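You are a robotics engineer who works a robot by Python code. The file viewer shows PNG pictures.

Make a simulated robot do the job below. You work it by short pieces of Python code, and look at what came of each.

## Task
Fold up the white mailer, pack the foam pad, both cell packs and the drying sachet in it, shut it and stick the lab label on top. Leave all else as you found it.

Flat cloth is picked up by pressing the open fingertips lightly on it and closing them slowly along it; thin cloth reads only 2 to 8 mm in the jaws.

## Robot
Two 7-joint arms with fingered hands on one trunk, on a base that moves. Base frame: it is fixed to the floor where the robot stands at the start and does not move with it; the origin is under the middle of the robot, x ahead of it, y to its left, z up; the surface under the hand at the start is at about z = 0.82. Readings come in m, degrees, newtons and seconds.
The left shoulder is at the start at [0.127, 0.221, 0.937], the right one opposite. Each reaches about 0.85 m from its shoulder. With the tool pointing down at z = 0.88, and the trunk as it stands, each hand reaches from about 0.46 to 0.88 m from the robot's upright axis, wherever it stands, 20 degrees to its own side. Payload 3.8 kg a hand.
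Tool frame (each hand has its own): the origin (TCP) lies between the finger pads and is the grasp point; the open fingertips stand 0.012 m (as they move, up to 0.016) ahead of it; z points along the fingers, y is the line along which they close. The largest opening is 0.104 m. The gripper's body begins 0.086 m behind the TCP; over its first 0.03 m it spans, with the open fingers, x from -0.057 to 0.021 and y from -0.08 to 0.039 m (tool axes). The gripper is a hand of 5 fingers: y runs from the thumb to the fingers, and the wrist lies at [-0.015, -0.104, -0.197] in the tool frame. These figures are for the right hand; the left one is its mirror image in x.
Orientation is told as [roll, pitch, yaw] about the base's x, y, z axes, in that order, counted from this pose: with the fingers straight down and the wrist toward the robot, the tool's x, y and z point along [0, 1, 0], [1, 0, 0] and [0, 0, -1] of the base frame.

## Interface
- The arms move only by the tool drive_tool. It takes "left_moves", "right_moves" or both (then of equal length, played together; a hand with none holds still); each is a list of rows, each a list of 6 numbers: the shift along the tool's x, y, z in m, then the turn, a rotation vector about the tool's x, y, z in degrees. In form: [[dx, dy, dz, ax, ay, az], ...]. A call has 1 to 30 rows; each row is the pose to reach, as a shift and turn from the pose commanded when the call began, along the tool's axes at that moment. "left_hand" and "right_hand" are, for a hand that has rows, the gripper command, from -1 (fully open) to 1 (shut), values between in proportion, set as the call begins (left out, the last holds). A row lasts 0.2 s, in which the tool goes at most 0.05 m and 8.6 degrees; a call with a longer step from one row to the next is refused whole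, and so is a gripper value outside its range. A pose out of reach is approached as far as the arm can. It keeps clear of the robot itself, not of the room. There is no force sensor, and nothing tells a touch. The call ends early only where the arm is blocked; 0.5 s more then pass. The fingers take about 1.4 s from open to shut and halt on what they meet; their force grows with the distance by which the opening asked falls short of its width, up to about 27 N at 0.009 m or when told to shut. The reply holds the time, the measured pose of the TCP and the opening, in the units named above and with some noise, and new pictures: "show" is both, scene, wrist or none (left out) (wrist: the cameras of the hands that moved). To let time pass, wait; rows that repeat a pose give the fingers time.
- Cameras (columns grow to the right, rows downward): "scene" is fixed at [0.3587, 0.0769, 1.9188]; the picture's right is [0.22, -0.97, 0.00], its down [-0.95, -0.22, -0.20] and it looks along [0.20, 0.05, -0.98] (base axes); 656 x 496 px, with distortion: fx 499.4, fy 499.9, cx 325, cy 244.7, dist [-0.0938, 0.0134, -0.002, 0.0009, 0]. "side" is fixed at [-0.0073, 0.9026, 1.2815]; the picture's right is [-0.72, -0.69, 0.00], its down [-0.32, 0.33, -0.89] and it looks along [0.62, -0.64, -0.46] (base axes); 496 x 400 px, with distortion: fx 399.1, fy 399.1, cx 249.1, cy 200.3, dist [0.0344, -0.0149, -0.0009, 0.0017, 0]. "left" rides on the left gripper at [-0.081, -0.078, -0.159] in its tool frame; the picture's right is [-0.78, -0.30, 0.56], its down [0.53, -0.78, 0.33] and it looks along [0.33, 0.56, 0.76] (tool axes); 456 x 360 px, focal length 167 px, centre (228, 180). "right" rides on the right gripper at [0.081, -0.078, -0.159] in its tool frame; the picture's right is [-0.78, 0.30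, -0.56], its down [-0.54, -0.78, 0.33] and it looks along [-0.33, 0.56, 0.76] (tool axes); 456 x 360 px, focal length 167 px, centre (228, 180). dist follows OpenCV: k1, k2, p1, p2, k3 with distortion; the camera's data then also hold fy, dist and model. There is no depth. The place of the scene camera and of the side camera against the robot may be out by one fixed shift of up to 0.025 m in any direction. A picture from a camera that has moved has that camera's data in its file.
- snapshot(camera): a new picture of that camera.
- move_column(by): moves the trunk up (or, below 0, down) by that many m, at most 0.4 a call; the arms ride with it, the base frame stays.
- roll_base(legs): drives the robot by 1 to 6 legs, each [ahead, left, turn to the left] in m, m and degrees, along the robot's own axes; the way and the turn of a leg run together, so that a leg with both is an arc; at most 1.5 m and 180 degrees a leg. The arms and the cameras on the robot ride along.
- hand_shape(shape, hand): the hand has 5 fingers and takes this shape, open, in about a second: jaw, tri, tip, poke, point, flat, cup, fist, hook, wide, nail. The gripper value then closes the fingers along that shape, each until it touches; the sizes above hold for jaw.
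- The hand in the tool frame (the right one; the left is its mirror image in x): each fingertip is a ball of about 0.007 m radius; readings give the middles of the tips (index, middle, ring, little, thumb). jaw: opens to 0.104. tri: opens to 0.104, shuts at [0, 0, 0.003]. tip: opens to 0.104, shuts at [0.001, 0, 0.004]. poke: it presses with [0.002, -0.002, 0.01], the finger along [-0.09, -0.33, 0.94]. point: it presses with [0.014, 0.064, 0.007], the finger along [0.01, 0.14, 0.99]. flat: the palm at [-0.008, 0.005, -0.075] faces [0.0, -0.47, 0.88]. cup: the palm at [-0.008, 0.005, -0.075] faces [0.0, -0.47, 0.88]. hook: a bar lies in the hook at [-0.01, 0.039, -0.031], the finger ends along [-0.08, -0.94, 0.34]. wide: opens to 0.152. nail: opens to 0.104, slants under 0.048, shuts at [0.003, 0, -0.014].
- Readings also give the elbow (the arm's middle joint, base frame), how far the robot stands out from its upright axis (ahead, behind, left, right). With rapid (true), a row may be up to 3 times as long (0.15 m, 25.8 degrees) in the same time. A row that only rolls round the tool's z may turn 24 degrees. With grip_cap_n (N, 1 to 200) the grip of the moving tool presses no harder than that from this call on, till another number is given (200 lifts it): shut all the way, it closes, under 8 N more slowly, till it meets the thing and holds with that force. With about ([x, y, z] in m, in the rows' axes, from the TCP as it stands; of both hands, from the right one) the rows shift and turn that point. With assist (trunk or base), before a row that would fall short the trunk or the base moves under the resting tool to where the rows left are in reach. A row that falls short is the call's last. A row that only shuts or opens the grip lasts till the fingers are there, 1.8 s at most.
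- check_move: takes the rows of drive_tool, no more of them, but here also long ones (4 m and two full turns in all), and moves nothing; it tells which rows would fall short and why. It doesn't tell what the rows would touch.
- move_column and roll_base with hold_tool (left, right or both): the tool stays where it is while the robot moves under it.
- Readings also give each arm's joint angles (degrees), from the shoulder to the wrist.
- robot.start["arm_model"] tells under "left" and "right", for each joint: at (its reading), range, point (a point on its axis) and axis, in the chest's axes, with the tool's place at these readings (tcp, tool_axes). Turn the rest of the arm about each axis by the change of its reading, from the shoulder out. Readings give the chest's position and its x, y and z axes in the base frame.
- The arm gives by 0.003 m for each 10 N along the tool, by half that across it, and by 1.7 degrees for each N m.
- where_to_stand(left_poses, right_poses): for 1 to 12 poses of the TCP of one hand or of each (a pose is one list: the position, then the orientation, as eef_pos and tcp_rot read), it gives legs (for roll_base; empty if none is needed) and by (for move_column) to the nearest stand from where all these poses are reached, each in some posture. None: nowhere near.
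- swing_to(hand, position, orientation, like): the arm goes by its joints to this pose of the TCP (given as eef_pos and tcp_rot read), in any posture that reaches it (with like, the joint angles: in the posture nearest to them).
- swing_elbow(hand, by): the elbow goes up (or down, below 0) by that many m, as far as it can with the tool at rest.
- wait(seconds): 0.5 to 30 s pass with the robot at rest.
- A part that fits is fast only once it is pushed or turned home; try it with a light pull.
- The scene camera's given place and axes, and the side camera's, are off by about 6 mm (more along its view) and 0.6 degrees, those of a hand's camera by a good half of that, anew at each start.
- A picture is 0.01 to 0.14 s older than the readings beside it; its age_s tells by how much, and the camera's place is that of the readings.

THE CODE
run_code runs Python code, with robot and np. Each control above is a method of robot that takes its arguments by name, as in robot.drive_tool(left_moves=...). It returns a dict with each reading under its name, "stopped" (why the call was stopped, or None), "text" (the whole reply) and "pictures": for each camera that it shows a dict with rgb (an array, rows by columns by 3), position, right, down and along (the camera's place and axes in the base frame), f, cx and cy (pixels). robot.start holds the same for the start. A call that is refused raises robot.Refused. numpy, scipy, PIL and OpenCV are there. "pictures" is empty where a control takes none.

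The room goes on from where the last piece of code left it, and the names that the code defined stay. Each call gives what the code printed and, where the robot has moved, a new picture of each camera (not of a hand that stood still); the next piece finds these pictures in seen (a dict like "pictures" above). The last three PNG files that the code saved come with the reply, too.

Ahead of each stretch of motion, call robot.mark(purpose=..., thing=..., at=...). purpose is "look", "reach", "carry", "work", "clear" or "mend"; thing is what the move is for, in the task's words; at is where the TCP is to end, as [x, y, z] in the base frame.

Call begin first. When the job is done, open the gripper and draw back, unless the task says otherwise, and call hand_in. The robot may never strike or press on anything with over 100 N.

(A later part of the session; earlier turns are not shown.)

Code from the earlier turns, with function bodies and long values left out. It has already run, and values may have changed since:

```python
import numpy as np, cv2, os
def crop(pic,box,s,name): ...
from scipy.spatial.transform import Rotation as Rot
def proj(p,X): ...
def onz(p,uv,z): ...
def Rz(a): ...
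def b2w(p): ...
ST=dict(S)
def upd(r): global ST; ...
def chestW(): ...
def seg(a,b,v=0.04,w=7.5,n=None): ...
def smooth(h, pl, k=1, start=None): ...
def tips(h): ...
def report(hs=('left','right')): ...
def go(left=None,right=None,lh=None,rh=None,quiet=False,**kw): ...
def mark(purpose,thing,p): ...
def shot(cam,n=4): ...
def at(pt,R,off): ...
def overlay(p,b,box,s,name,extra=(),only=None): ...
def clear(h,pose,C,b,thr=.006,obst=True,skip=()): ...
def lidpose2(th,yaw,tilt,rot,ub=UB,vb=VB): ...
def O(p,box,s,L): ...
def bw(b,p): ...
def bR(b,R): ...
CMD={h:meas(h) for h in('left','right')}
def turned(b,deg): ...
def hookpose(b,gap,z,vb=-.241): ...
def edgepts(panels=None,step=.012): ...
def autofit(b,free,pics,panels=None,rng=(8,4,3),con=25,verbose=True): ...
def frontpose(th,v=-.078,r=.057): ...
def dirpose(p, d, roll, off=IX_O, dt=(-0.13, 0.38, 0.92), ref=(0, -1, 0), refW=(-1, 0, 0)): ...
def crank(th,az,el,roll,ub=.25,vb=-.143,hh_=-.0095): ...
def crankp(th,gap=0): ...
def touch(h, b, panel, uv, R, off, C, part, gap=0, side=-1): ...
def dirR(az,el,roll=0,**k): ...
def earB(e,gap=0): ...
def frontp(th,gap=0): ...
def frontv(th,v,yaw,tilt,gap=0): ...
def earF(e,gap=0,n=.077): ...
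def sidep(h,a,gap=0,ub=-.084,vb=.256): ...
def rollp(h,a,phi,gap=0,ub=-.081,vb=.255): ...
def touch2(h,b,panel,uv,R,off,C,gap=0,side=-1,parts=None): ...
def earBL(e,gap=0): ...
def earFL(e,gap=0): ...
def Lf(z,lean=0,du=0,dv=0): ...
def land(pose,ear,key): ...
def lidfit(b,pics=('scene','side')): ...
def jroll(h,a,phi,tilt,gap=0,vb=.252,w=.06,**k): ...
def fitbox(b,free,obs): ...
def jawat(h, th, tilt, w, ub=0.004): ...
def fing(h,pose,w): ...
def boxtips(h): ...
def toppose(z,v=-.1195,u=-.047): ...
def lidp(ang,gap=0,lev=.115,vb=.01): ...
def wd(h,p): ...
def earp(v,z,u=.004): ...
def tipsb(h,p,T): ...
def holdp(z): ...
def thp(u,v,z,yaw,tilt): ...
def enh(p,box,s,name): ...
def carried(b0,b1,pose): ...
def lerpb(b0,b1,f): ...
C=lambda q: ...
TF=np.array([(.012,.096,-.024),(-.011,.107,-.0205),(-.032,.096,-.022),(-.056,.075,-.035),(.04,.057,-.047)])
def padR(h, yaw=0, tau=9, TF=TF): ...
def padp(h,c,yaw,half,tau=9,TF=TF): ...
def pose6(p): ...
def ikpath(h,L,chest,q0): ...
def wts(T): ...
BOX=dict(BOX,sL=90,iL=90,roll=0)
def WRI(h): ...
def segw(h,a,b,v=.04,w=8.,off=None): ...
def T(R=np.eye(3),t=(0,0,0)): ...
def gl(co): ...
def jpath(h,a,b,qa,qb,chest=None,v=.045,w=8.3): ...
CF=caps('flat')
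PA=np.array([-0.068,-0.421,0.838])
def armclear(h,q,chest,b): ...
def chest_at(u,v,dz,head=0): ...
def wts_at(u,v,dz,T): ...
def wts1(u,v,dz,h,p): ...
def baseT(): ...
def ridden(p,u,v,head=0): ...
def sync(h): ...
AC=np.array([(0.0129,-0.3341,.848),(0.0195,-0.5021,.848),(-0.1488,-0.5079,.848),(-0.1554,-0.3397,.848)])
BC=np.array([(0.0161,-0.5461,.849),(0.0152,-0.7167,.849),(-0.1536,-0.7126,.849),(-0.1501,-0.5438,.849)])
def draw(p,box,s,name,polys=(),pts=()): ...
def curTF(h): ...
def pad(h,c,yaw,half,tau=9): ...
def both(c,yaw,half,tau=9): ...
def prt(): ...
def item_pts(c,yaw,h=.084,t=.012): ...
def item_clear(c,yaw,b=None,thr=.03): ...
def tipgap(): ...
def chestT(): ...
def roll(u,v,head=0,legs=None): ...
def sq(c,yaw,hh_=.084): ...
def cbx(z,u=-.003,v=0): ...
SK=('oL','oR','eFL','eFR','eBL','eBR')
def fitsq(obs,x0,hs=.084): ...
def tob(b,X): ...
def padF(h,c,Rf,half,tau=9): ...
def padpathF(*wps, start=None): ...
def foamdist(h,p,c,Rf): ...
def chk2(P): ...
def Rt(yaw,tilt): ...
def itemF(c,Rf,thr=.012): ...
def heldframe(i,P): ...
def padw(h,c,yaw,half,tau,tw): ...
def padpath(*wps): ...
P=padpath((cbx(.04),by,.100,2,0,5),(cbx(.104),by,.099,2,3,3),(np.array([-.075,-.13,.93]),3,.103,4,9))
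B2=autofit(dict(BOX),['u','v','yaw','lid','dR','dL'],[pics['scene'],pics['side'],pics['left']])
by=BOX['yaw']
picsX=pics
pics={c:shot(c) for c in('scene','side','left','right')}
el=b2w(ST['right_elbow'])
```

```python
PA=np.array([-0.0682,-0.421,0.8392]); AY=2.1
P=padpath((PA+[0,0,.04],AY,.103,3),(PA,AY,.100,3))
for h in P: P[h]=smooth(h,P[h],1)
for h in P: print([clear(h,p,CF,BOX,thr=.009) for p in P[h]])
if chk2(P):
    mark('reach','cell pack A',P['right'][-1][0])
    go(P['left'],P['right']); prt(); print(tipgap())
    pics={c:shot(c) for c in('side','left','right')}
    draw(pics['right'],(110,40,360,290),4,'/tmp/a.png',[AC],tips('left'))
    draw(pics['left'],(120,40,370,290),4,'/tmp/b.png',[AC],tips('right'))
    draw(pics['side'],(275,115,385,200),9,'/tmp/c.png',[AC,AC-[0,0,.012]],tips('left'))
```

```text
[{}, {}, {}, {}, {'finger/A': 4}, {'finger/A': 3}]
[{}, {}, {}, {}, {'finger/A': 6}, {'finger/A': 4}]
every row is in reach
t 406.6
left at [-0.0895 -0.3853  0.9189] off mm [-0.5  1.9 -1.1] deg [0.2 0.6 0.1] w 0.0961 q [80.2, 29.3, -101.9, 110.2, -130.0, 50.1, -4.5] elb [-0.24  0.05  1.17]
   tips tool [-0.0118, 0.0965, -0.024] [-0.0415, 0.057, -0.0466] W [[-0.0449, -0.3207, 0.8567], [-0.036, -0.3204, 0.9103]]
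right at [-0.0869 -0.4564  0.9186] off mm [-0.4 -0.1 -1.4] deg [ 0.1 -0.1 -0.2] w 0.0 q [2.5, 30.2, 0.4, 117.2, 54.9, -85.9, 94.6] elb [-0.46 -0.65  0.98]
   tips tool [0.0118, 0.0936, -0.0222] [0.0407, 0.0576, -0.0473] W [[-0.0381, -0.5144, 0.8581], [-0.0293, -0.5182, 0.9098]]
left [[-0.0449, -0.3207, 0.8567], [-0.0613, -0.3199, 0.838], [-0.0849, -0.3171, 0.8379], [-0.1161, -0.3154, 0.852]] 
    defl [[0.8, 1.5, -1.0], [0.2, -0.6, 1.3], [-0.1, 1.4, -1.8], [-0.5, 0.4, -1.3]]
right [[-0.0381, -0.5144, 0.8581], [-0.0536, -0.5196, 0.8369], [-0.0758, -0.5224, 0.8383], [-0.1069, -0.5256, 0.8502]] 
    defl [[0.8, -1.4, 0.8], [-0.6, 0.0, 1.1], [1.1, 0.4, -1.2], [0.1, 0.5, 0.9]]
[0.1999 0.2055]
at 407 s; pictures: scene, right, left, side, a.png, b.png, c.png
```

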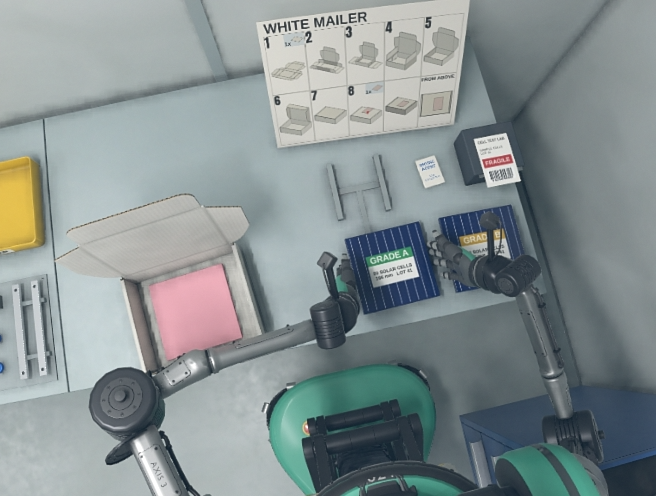

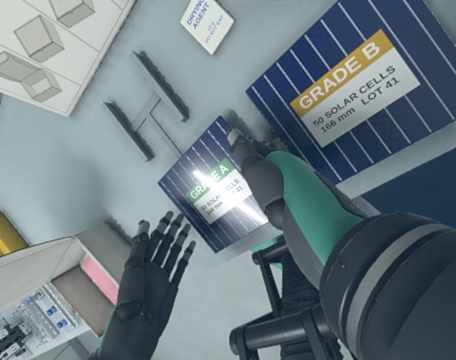

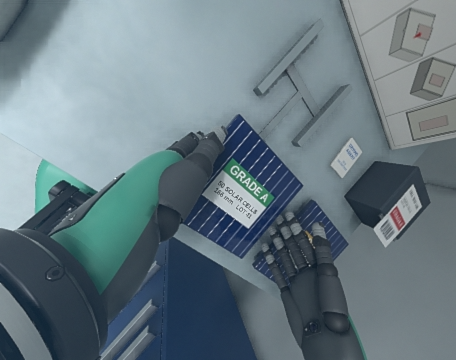

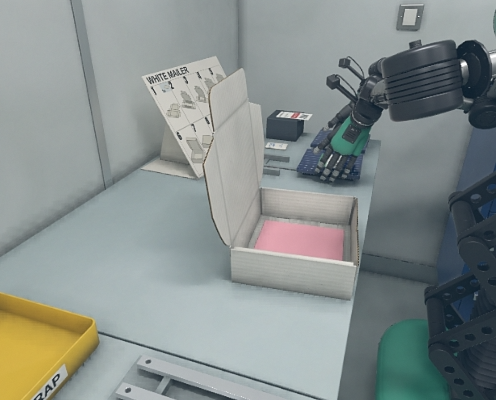

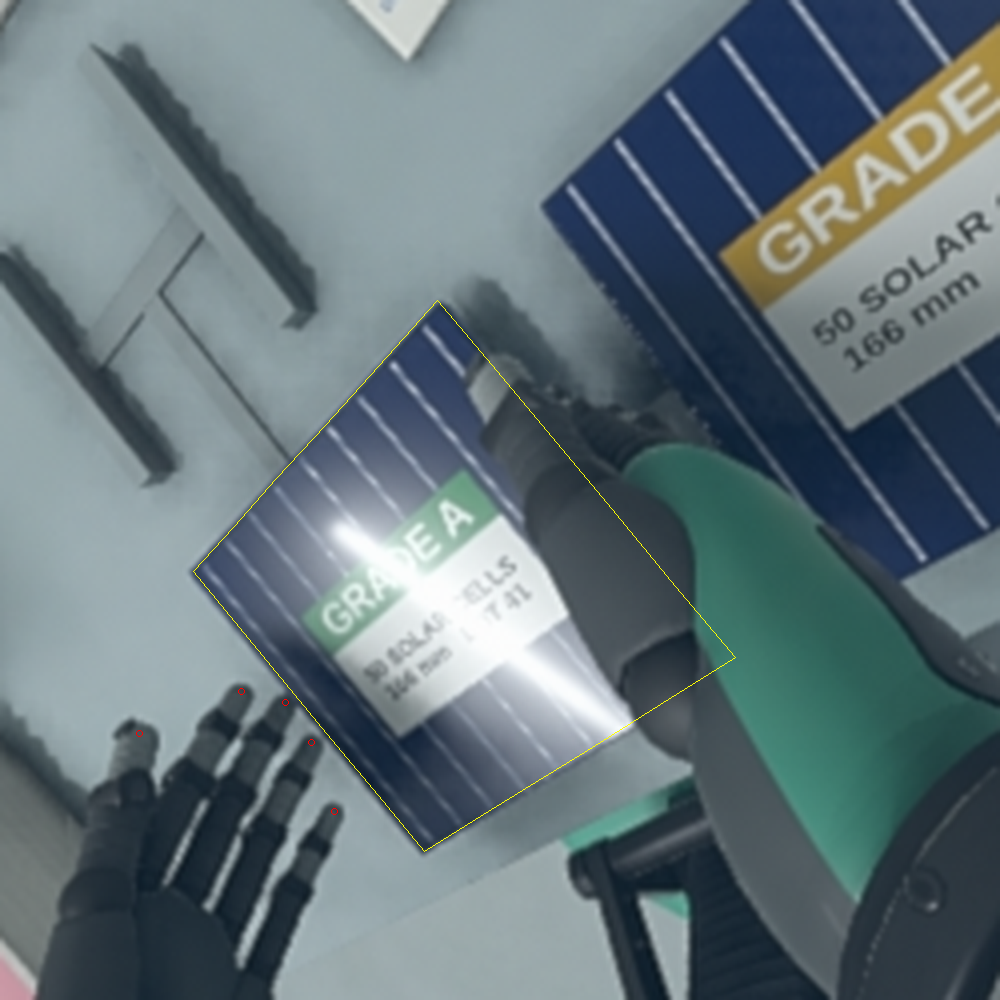

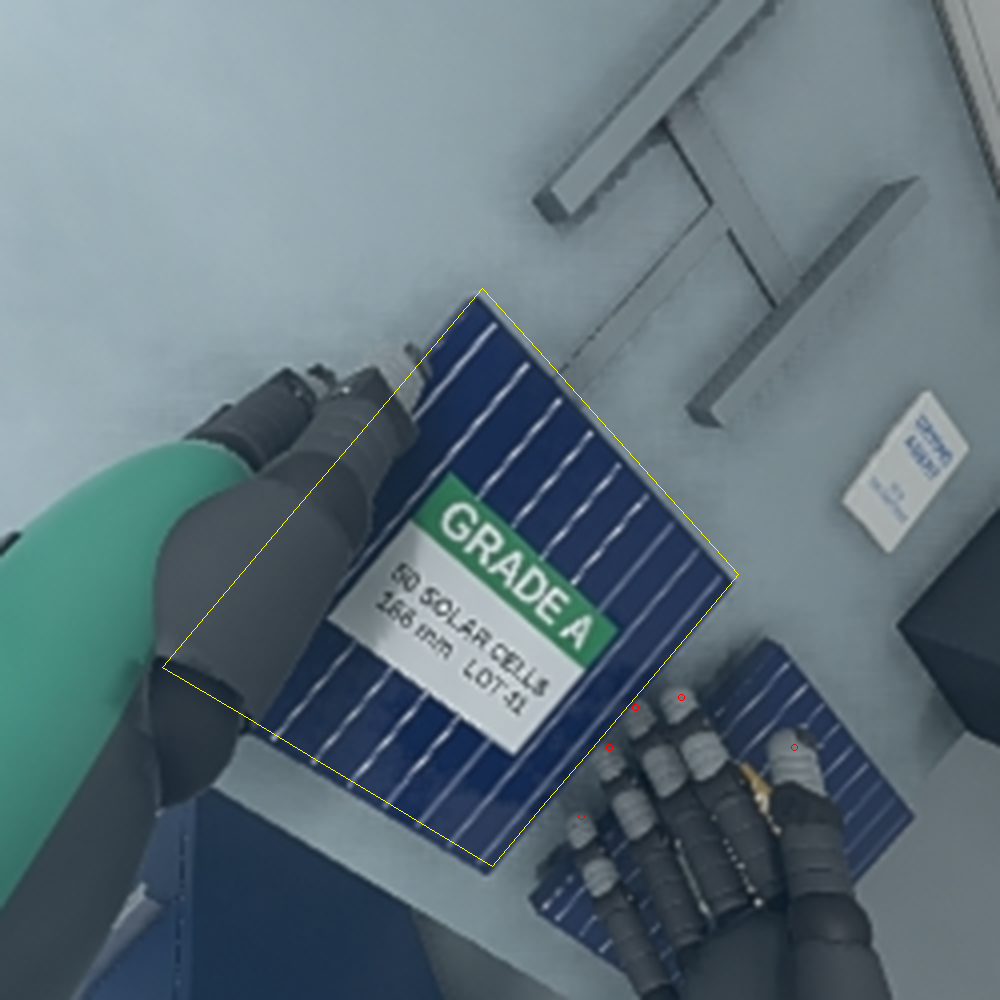

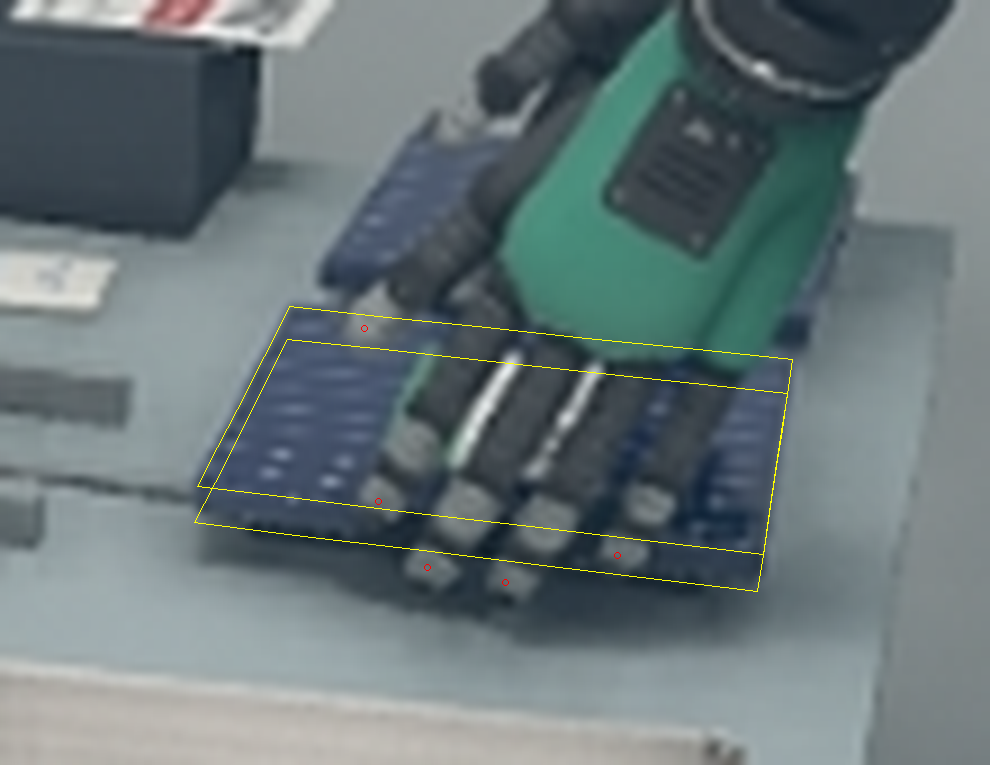

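```python
PA=np.array([-0.0686,-0.4215,0.8400]); HP=.082
P=padpath((PA,AY,.092,1),(PA,AY,HP,3),(PA+[0,0,.001],AY,HP,1),(PA+[0,0,.009],AY,HP,2))
mark('carry','cell pack A',P['right'][-1][0])
go(P['left'],P['right']); prt(); print(tipgap())
pics={c:shot(c) for c in('side','left','right')}
def held():
    cz=np.mean([tips(h)[1:3].mean(0) for h in('left','right')],0); return cz
cz=held(); Q=sq(cz+[0.0004,0,.009],AY); print(cz)
draw(pics['right'],(110,40,360,290),3.5,'/tmp/a.png',[Q],tips('left'))
draw(pics['side'],(275,115,385,200),9,'/tmp/c.png',[Q,Q-[0,0,.012]],tips('left'))
```

```text
t 408.5
left at [-0.0892 -0.4018  0.9278] off mm [-0.5  3.9 -2. ] deg [0.9 0.9 0.6] w 0.0961 q [81.7, 25.7, -101.6, 108.5, -128.4, 52.2, -3.2] elb [-0.22  0.04  1.17]
   tips tool [-0.0118, 0.0965, -0.024] [-0.0415, 0.057, -0.0466] W [[-0.0455, -0.3359, 0.8663], [-0.0363, -0.3363, 0.9198]]
right at [-0.0869 -0.4418  0.9288] off mm [ 0.5 -3.  -1. ] deg [-0.6  0.1 -0.7] w 0.0 q [3.8, 29.7, -1.5, 119.3, 52.8, -87.5, 98.0] elb [-0.46 -0.65  0.98]
   tips tool [0.0118, 0.0936, -0.0222] [0.0407, 0.0576, -0.0473] W [[-0.0389, -0.501, 0.869], [-0.0299, -0.5042, 0.9206]]
left [[-0.0455, -0.3359, 0.8663], [-0.0614, -0.33, 0.8471], [-0.086, -0.3303, 0.8475], [-0.1168, -0.3312, 0.862]] 
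    defl [[0.8, 1.5, -1.0], [0.3, 2.4, -2.8], [-0.6, 2.4, -3.7], [-0.5, 0.4, -1.3]]
right [[-0.0389, -0.501, 0.869], [-0.054, -0.5098, 0.8479], [-0.0774, -0.5111, 0.849], [-0.1079, -0.5159, 0.8625]] 
    defl [[0.8, -1.4, 0.8], [-0.5, 1.7, -1.9], [0.1, 1.3, -3.0], [0.0, 1.4, -3.3]]
[0.1799 0.181 ]
[-0.06972335 -0.42029421  0.84788077]
at 409 s; pictures: scene, right, left, side, a.png, c.png
```

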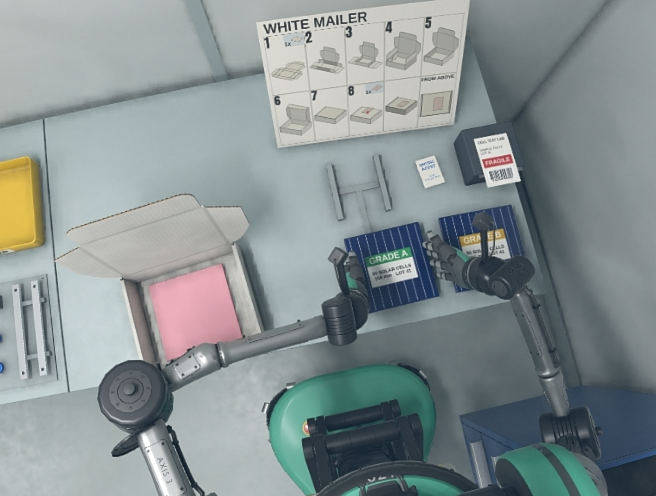

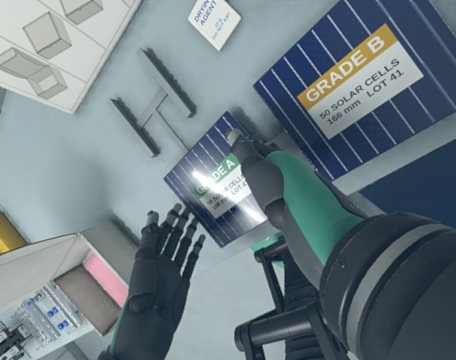

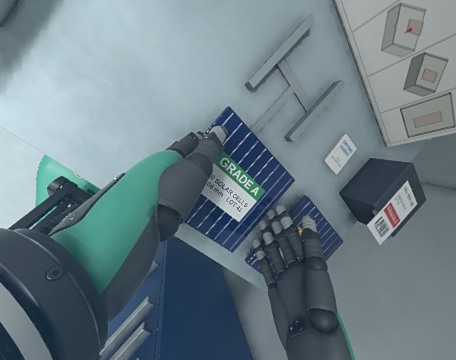

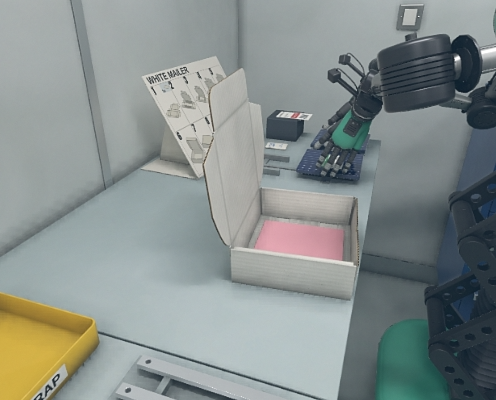

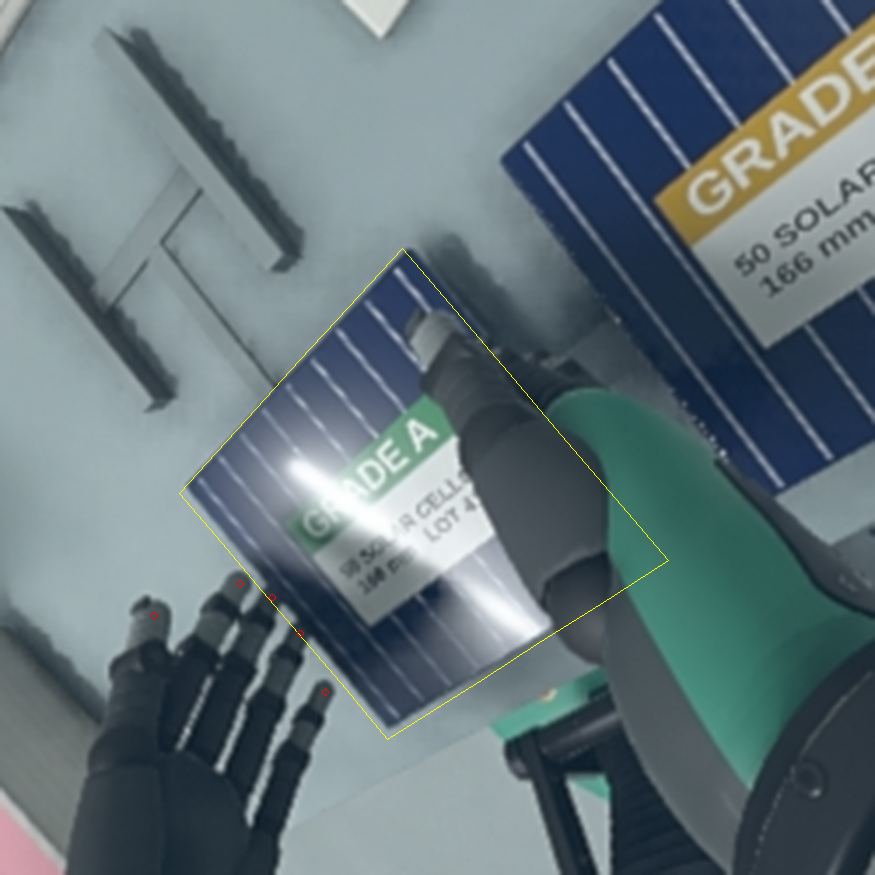

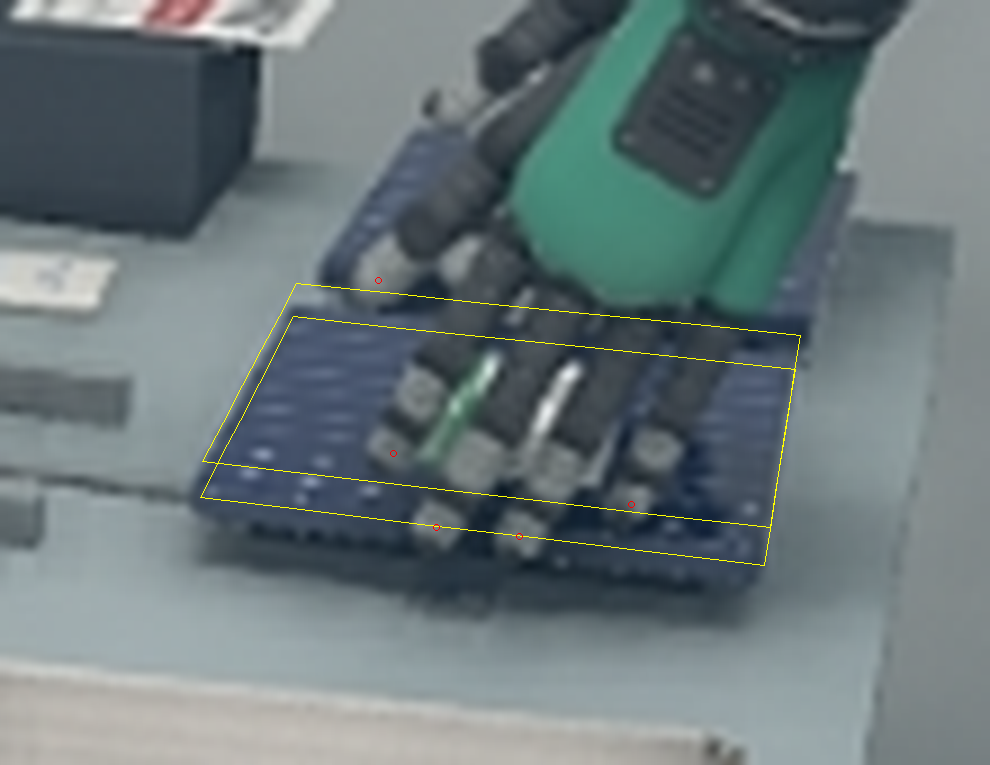

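```python
def padw(h,c,yaw,half,tau,tw=0,pit=0):
    s=1 if h=='left' else -1; p,R=pad(h,c,yaw,half,tau); o=(TF[1]+TF[2])/2*[-s,1,1]
    Ry=Rz(np.radians(yaw))@Rot.from_euler('y',-pit,degrees=True).as_matrix()@Rz(np.radians(-yaw))
    return at(p+R@o,Rz(np.radians(s*tw))@Ry@R,o)
def padpath(*wps):
    P={h:[] for h in('left','right')}; cur={h:CMD[h] for h in P}
    for wp in wps:
        c,yaw,half,n=wp[:4]; ex=list(wp[4:])+[9,0,0][len(wp)-4:]
        for h in P:
            P[h]+=seg(cur[h],padw(h,c,yaw,half,*ex),n=n); cur[h]=P[h][-1]
    return P
ps=shot('scene'); draw(ps,(330,200,470,330),7,'/tmp/a.png',[AC])
draw(pics['right'],(110,40,360,290),3.5,'/tmp/b.png',[AC],tips('left'))
PA2=np.array([-0.0686,-0.4205,0.8325])
for h in('left','right'):
    p=padw(h,PA2,AY,.089,14,0,6); X=p[0]+(TF*[(-1 if h=='left' else 1),1,1])@p[1].T
    print(h,((X-[PA2[0],PA2[1],0])@Rz(np.radians(AY))).round(4).tolist())
    for z,tau in((.06,14),(.04,12),(.025,11),(.015,9),(.011,8)):
        print('  ',z,tau,clear(h,padw(h,cbx(z),by,.089,tau,0,6),CF,BOX,thr=.02,obst=False,skip=SK+('sL','sR')))
ch=chestW()
for nm_,p in(('now',CMD['right']),('new',padw('right',PA2,AY,.099,14,0,6))):
    print(nm_,(p[0]+p[1]@WRI('right')).round(3))
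```

```text
left [[0.0247, 0.0864, 0.8548], [0.0118, 0.089, 0.8337], [-0.0118, 0.089, 0.8313], [-0.0435, 0.094, 0.841], [0.0283, 0.093, 0.9083]]
   0.06 14 {'finger/iL': 13}
   0.04 12 {'finger/iL': 8}
   0.025 11 {'finger/base': 16, 'palm/iL': 13, 'finger/iL': 5}
   0.015 9 {'finger/base': 6, 'palm/iL': 5, 'finger/iL': 4}
   0.011 8 {'finger/base': 2, 'palm/iL': 3, 'finger/iL': 5}
right [[0.0247, -0.0864, 0.8548], [0.0118, -0.089, 0.8337], [-0.0118, -0.089, 0.8313], [-0.0435, -0.094, 0.841], [0.0283, -0.093, 0.9083]]
   0.06 14 {'finger/iR': 12}
   0.04 12 {'finger/iR': 8}
   0.025 11 {'finger/base': 16, 'palm/iR': 13, 'finger/iR': 4}
   0.015 9 {'finger/base': 6, 'palm/iR': 5, 'finger/iR': 4}
   0.011 8 {'finger/base': 2, 'palm/iR': 3, 'finger/iR': 5}
now [-0.159 -0.573  1.093]
new [-0.182 -0.611  1.058]
at 409 s; pictures: a.png, b.png
```

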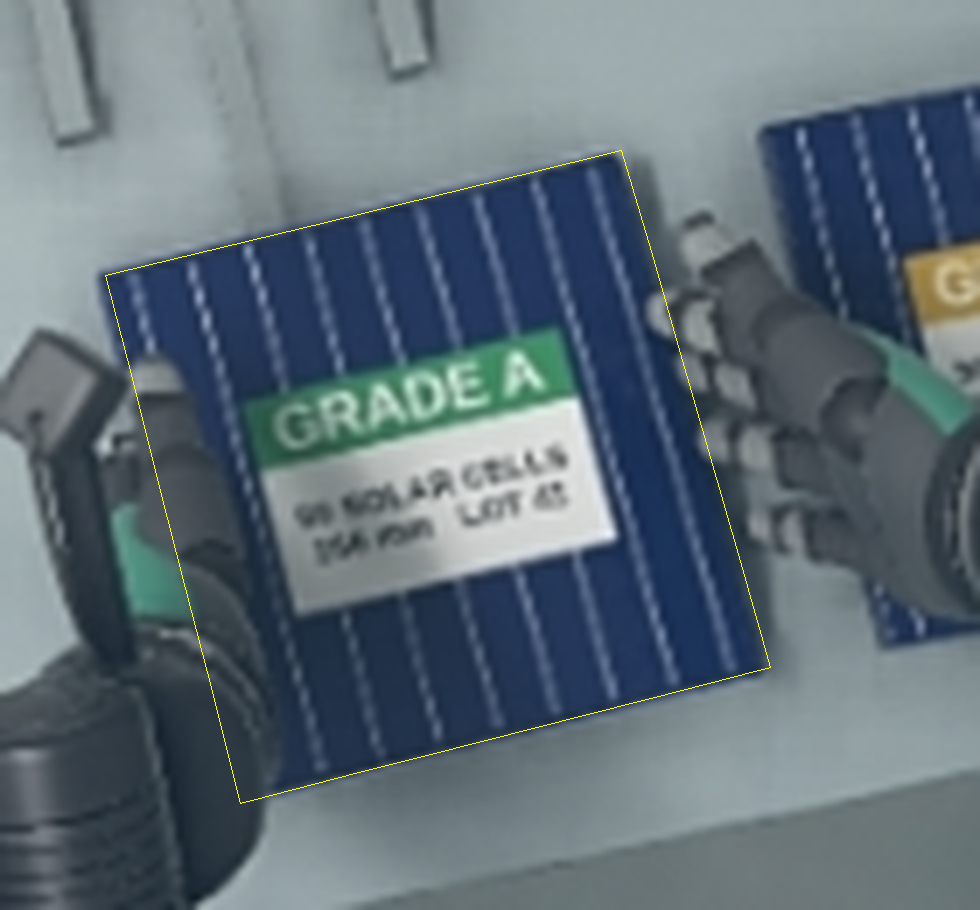

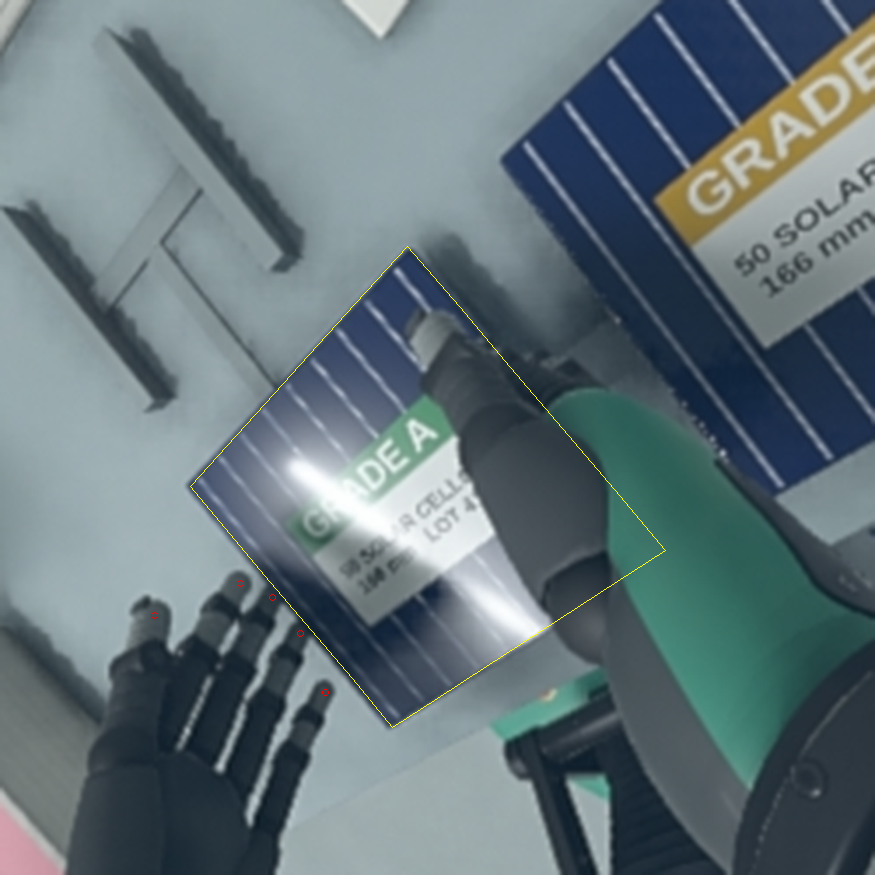

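```python
mark('mend','cell pack A',padw('right',PA2,AY,.098,14,0,6)[0])
P=padpath((PA+[0,0,.005],AY,.085,1),(PA+[0,0,.003],AY,.098,2,10))
go(P['left'],P['right'],quiet=True)
rr=upd(robot.swing_elbow(hand='right',by=0.06)); print(rr['stopped'],b2w(ST['right_elbow']).round(3)); report()
for h in('left','right'): sync(h)
P=padpath((PA2+[0,0,.001],AY,.098,2,14,0,6))
for h in P: print([clear(h,p,CF,BOX,thr=.009) for p in P[h]])
chk2(P); prt()
```

```text
None [-0.458 -0.723  1.038]
left at [-0.0894 -0.3871  0.9239] off mm [-0.1  1.2 -1.1] deg [ 0.3  0.5 -0. ] w 0.0961 q [81.0, 29.5, -101.9, 110.5, -129.4, 49.3, -4.6] elb [-0.23  0.06  1.17]
   tips tool [-0.0118, 0.0965, -0.024] [-0.0415, 0.057, -0.0466] W [[-0.0446, -0.3235, 0.8608], [-0.0358, -0.3225, 0.9144]]
right at [-0.0865 -0.4562  0.9253] off mm [ 0.3 -0.   0.3] deg [ 0.1 -0.1 -0.5] w 0.0 q [4.3, 49.1, -9.4, 117.6, 66.9, -71.2, 103.4] elb [-0.46 -0.72  1.04]
   tips tool [0.0119, 0.0953, -0.023] [0.0407, 0.0576, -0.0473] W [[-0.0374, -0.5148, 0.8629], [-0.0293, -0.5181, 0.9154]]
left n 35 res 0.0013 dp [-0.8  0.2 -0.3] dR [ 0.28  0.34 -0.01]
right n 35 res 0.0011 dp [-0.   0.1 -0. ] dR [-0.16 -0.18 -0.01]
[{'finger/A': 1}, {'finger/A': 1, 'finger/table': 5}]
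[{'finger/A': 3}, {'finger/B': 8, 'finger/A': 1, 'finger/table': 5}]
every row is in reach
left [[-0.0446, -0.3235, 0.8608], [-0.0612, -0.3231, 0.8424], [-0.0835, -0.3205, 0.842], [-0.1158, -0.3181, 0.8559]] 
    defl [[0.8, 1.5, -1.0], [0.1, -1.0, 1.2], [1.0, 1.5, -1.4], [-0.5, 0.4, -1.3]]
right [[-0.0374, -0.5148, 0.8629], [-0.0534, -0.518, 0.8427], [-0.0767, -0.5212, 0.8438], [-0.1077, -0.5265, 0.8568]] 
    defl [[0.9, 0.3, 0.0], [-0.3, -0.1, 1.2], [0.3, 0.2, -1.5], [-0.4, 0.3, -1.7]]
at 411 s; pictures: scene, right, left, side
```

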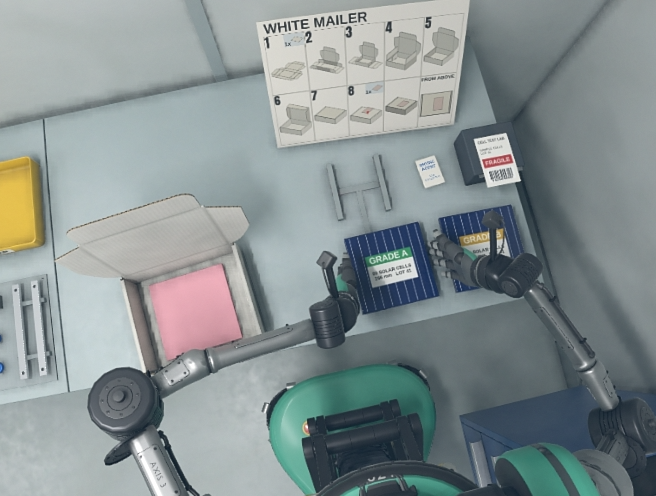

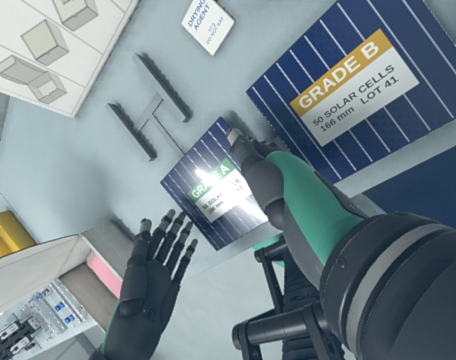

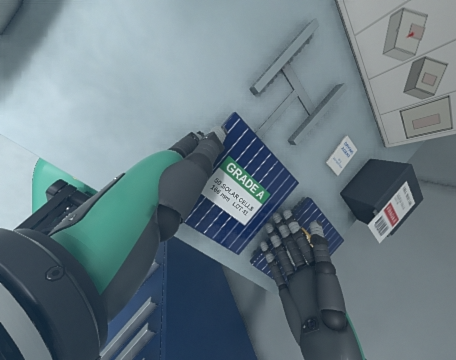

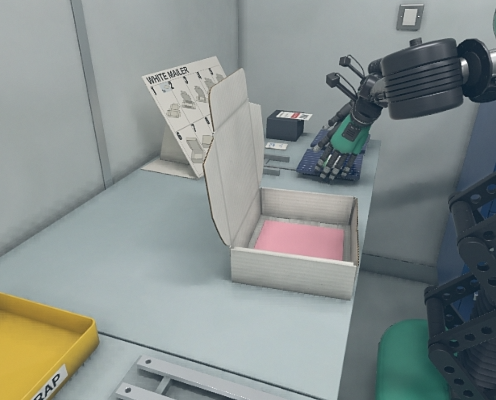

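```python
PA2=np.array([-0.0690,-0.4202,0.8332]); HP=.076
P=padpath((PA2+[0,0,.0005],AY,.096,2,14,0,6),(PA2,AY,HP,4,14,0,6))
mark('reach','cell pack A',P['right'][-1][0])
go(P['left'],P['right']); prt(); print(tipgap())
pics={c:shot(c) for c in('side','left','right')}
draw(pics['right'],(110,40,360,290),3.5,'/tmp/a.png',[AC],tips('left'))
draw(pics['side'],(275,115,385,200),9,'/tmp/c.png',[AC,AC-[0,0,.012]],tips('left'))
```

```text
t 412.5
left at [-0.0976 -0.3988  0.9169] off mm [ 0.4  4.6 -0. ] deg [1.5 0.4 0.6] w 0.0 q [76.5, 28.9, -102.9, 112.2, -145.3, 48.7, 3.7] elb [-0.24  0.05  1.15]
   tips tool [-0.0131, 0.0963, -0.0255] [-0.0415, 0.057, -0.0466] W [[-0.0457, -0.3365, 0.8576], [-0.0435, -0.3343, 0.9104]]
right at [-0.095  -0.4426  0.9165] off mm [ 1.7 -3.5 -0.4] deg [-1.4 -0.4 -0.8] w 0.0 q [-3.2, 48.1, -7.6, 120.3, 64.3, -61.9, 100.2] elb [-0.49 -0.72  1.03]
   tips tool [0.0109, 0.0967, -0.0235] [0.0407, 0.0576, -0.0473] W [[-0.0396, -0.4996, 0.8556], [-0.0369, -0.5042, 0.91]]
left [[-0.0457, -0.3365, 0.8576], [-0.0602, -0.3321, 0.8361], [-0.0835, -0.3328, 0.8319], [-0.1154, -0.3323, 0.8428]] 
    defl [[2.1, 1.3, -2.5], [0.6, 1.9, -4.2], [-0.1, 3.6, -3.8], [0.3, 1.8, -1.6]]
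right [[-0.0396, -0.4996, 0.8556], [-0.0528, -0.5071, 0.8341], [-0.0755, -0.507, 0.8314], [-0.1086, -0.5096, 0.843]] 
    defl [[-0.1, 1.7, -0.5], [-1.1, 3.4, -4.2], [-0.3, 3.6, -3.4], [-0.4, 0.3, -1.7]]
[0.1751 0.1743]
at 413 s; pictures: scene, right, left, side, a.png, c.png
```

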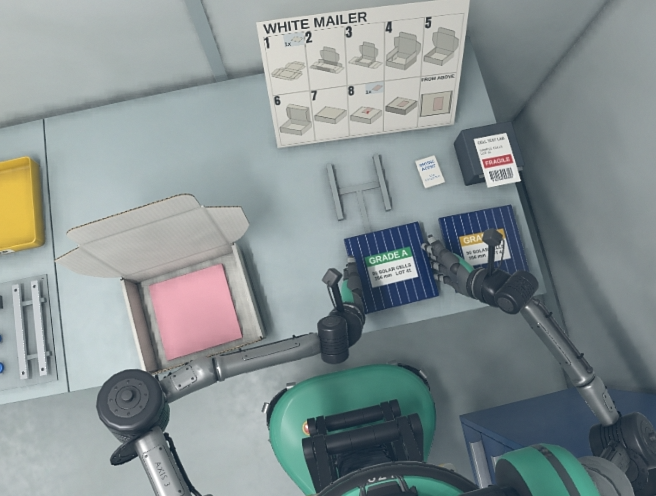

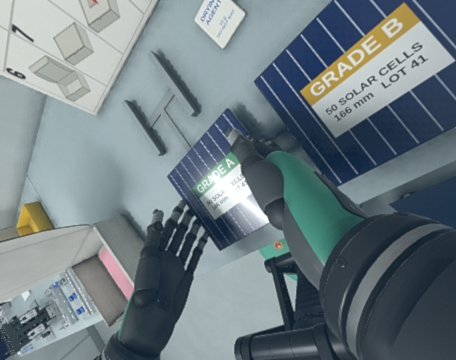

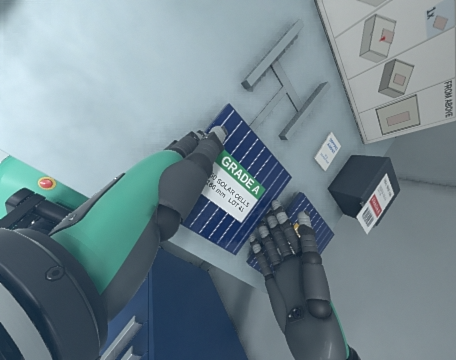

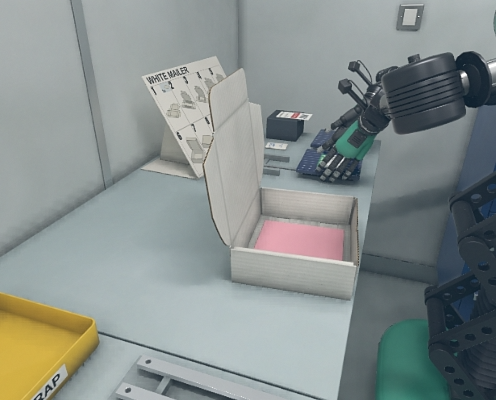

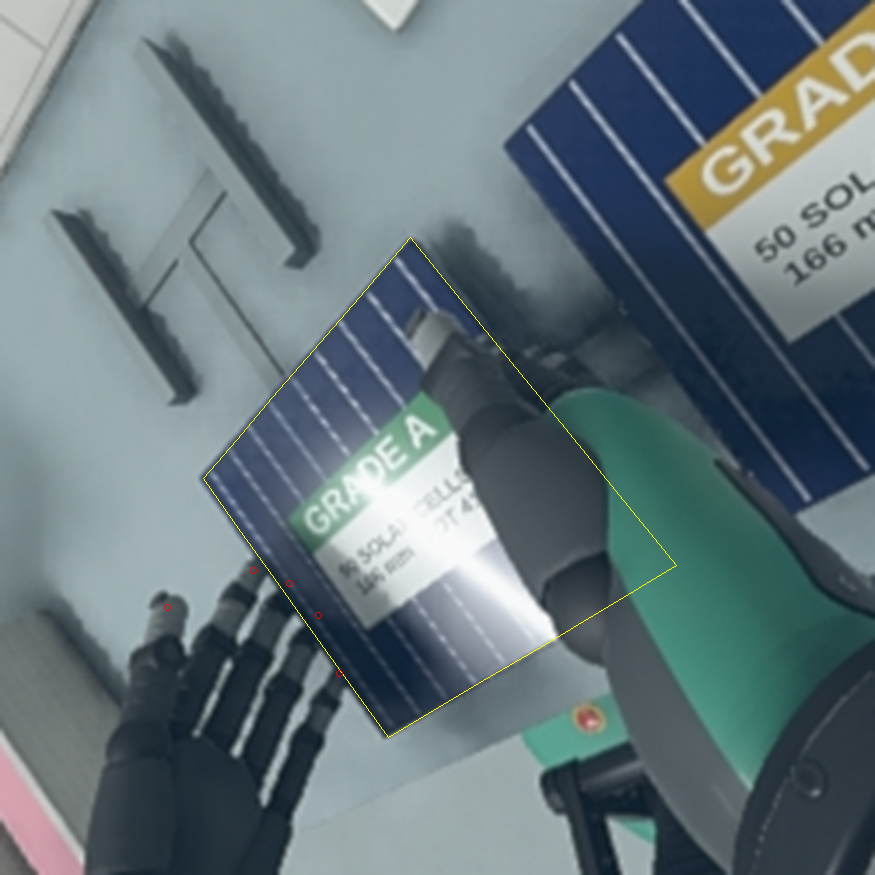

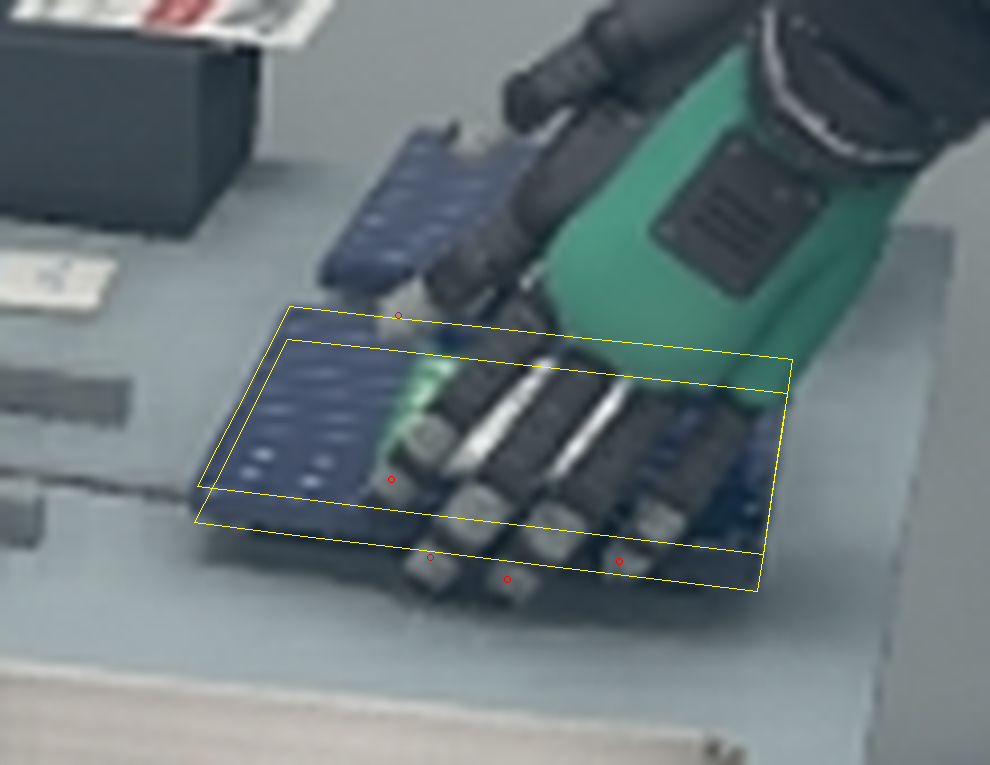

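```python
G=(14,0,6)
P=padpath((PA2+[0,0,.0015],AY,.075,3,*G),(PA2+[0,0,.010],AY,.075,4,*G))
mark('carry','cell pack A',P['right'][-1][0])
go(P['left'],P['right']); prt(); print(tipgap())
pics={c:shot(c) for c in('side','left','right')}
cz=held(); dz=cz[2]-.8334; print(cz,dz)
draw(pics['right'],(110,40,360,290),3.5,'/tmp/a.png',[AC+[0,0,dz]],tips('left'))
draw(pics['side'],(275,115,385,200),9,'/tmp/c.png',[AC+[0,0,dz],AC+[0,0,dz-.012]],tips('left'))
```

```text
t 414.5
left at [-0.0958 -0.3978  0.9209] off mm [ 2.2  6.6 -6. ] deg [2.1 0.8 0.8] w 0.0 q [77.4, 29.1, -102.5, 113.0, -143.6, 50.0, 3.4] elb [-0.24  0.06  1.15]
   tips tool [-0.0115, 0.096, -0.0239] [-0.0415, 0.057, -0.0466] W [[-0.0458, -0.3362, 0.8608], [-0.042, -0.3329, 0.9147]]
right at [-0.0946 -0.4444  0.9252] off mm [ 2.1 -6.3 -1.7] deg [-1.9 -0.1 -1. ] w 0.0 q [-3.0, 48.7, -6.9, 121.6, 64.3, -63.1, 101.7] elb [-0.49 -0.72  1.04]
   tips tool [0.0118, 0.0961, -0.0236] [0.0407, 0.0576, -0.0473] W [[-0.0392, -0.5018, 0.8656], [-0.0368, -0.5062, 0.919]]
left [[-0.0458, -0.3362, 0.8608], [-0.06, -0.3319, 0.8387], [-0.0835, -0.3333, 0.8371], [-0.1156, -0.3324, 0.8486]] 
    defl [[0.5, 1.0, -0.9], [-1.0, 2.2, -2.0], [-0.6, 1.7, -2.0], [-0.2, -0.3, -0.6]]
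right [[-0.0392, -0.5018, 0.8656], [-0.0521, -0.5058, 0.8435], [-0.0764, -0.5055, 0.8412], [-0.1086, -0.5115, 0.8523]] 
    defl [[0.8, 1.1, -0.6], [0.2, 2.0, -0.6], [-0.3, 1.2, 0.0], [-0.2, 0.2, -1.2]]
[0.1741 0.1724]
[-0.06800988 -0.41911582  0.84011016] 0.006710164245195882
at 414 s; pictures: scene, right, left, side, a.png, c.png
```

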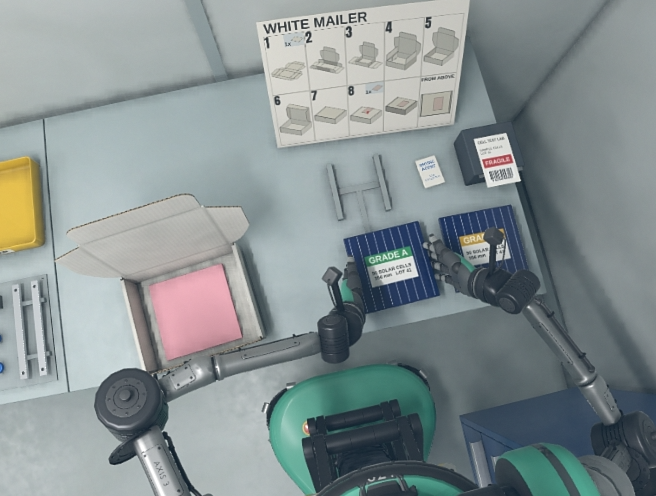

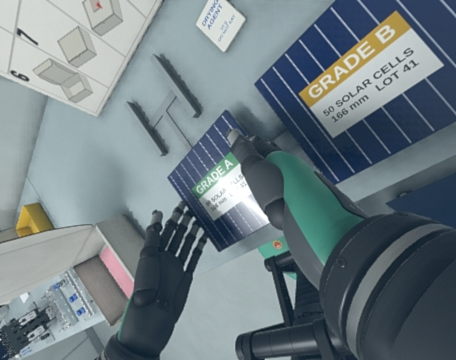

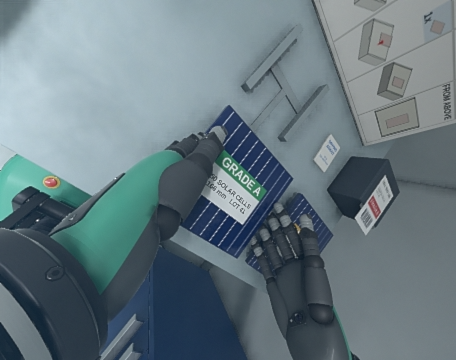

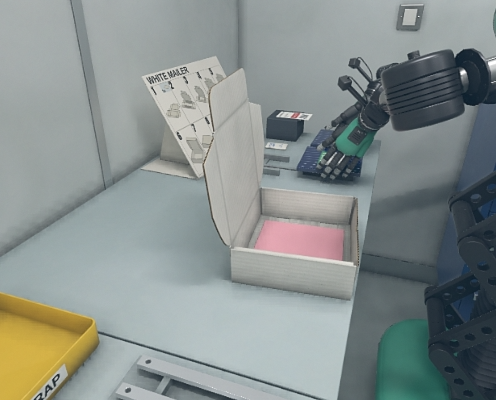

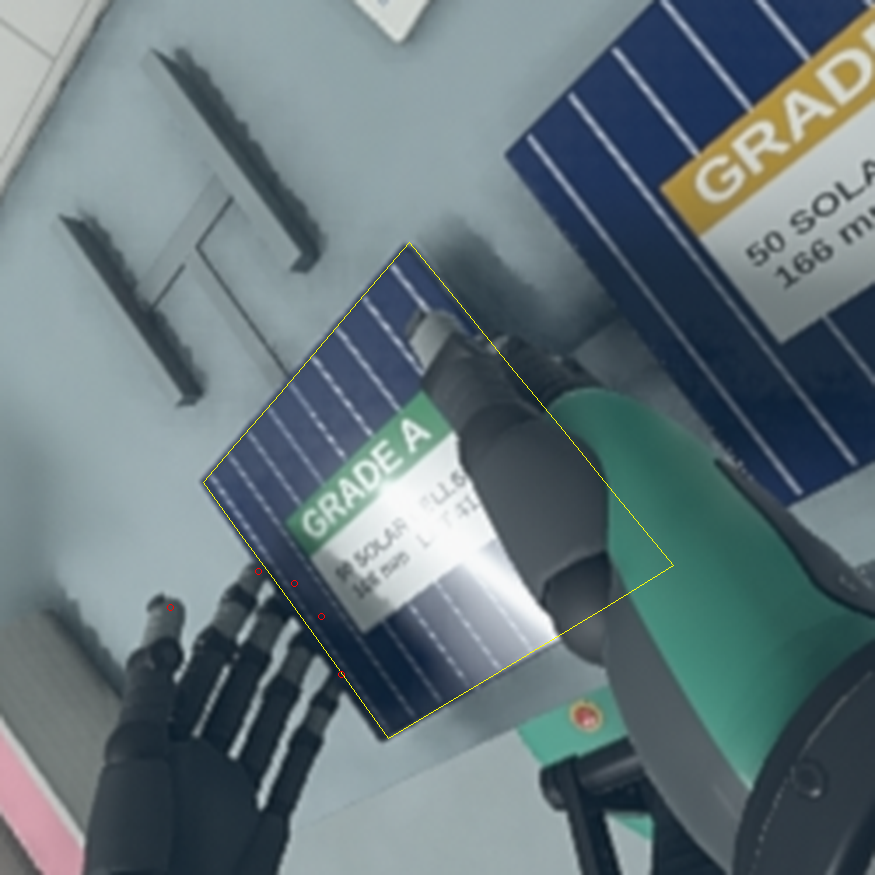

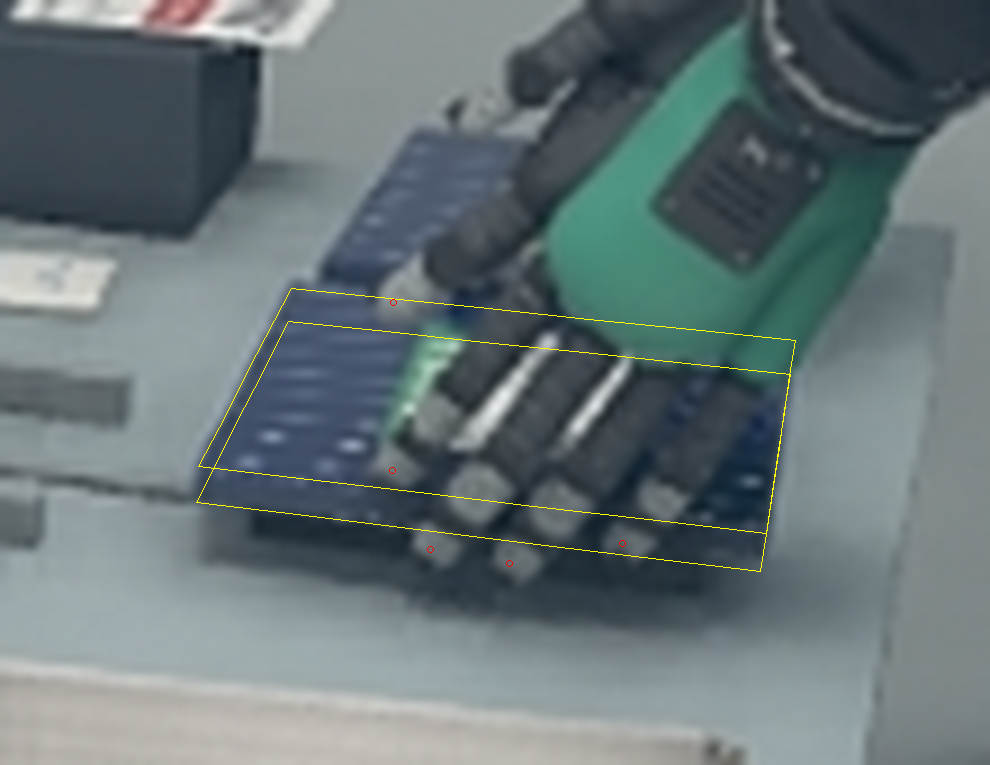

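```python
def bias(P,dl,n=3):
    for i,(p,R) in enumerate(P['left']): P['left'][i]=(p+np.asarray(dl),R)
    return P
HP=.075
cA1=np.array([-.078,-.33,.926])
P=padpath((PA2+[0,0,.018],AY,HP,1,*G),(PA2+[0,0.004,.05],AY,HP,3,*G),(np.array([-.075,-.385,.918]),4,HP,3,*G),(cA1,by,HP,4,*G))
for h in P: P[h]=P[h][:1]+smooth(h,P[h][1:],1,start=P[h][0])
P=bias(P,[0,0,.002])
if chk2(P):
    mark('carry','cell pack A',P['right'][-1][0])
    go(P['left'],P['right']); prt(); print(tipgap())
    pics={c:shot(c) for c in('side','left','right')}
    cz=held(); print(cz); Q=sq(cz+[0,0,.0146],by)
    draw(pics['right'],(110,40,360,290),3.5,'/tmp/a.png',[Q],tips('left'))
    draw(pics['side'],(265,85,385,190),8,'/tmp/c.png',[Q,Q-[0,0,.012]],tips('left'))
```

```text
every row is in reach
t 417.3
left at [-0.1076 -0.3101  1.0085] off mm [ 0.4  6.2 -3.2] deg [2.3 1.  1.3] w 0.0 q [87.0, 48.4, -98.1, 131.6, -132.2, 55.6, 0.4] elb [-0.28  0.14  1.2 ]
   tips tool [-0.0115, 0.096, -0.0239] [-0.0415, 0.057, -0.0466] W [[-0.0626, -0.2444, 0.9487], [-0.059, -0.2411, 1.0027]]
right at [-0.1011 -0.357   1.0058] off mm [ 3.4 -7.3 -3.9] deg [-2.1 -0.1 -1.5] w 0.0 q [16.3, 43.5, -19.2, 129.9, 59.0, -77.1, 118.1] elb [-0.41 -0.7   1.03]
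   tips tool [0.0119, 0.0959, -0.0249] [0.0407, 0.0576, -0.0473] W [[-0.0425, -0.4124, 0.9469], [-0.0396, -0.4153, 0.9997]]
left [[-0.0626, -0.2444, 0.9487], [-0.0759, -0.2427, 0.9282], [-0.1, -0.2457, 0.9254], [-0.1322, -0.2432, 0.9361]] 
    defl [[0.5, 1.0, -0.9], [0.8, 0.8, -0.9], [-0.1, 1.0, -0.8], [-0.1, 1.5, -2.8]]
right [[-0.0425, -0.4124, 0.9469], [-0.0564, -0.4168, 0.9255], [-0.0804, -0.4189, 0.9231], [-0.111, -0.426, 0.9342]] 
    defl [[0.9, 0.9, -1.9], [-0.4, 0.6, -1.8], [-0.8, 0.4, -2.0], [0.3, -0.2, -2.3]]
[0.1751 0.1743]
[-0.07819002 -0.33101981  0.92553445]
at 417 s; pictures: scene, right, left, side, a.png, c.png
```

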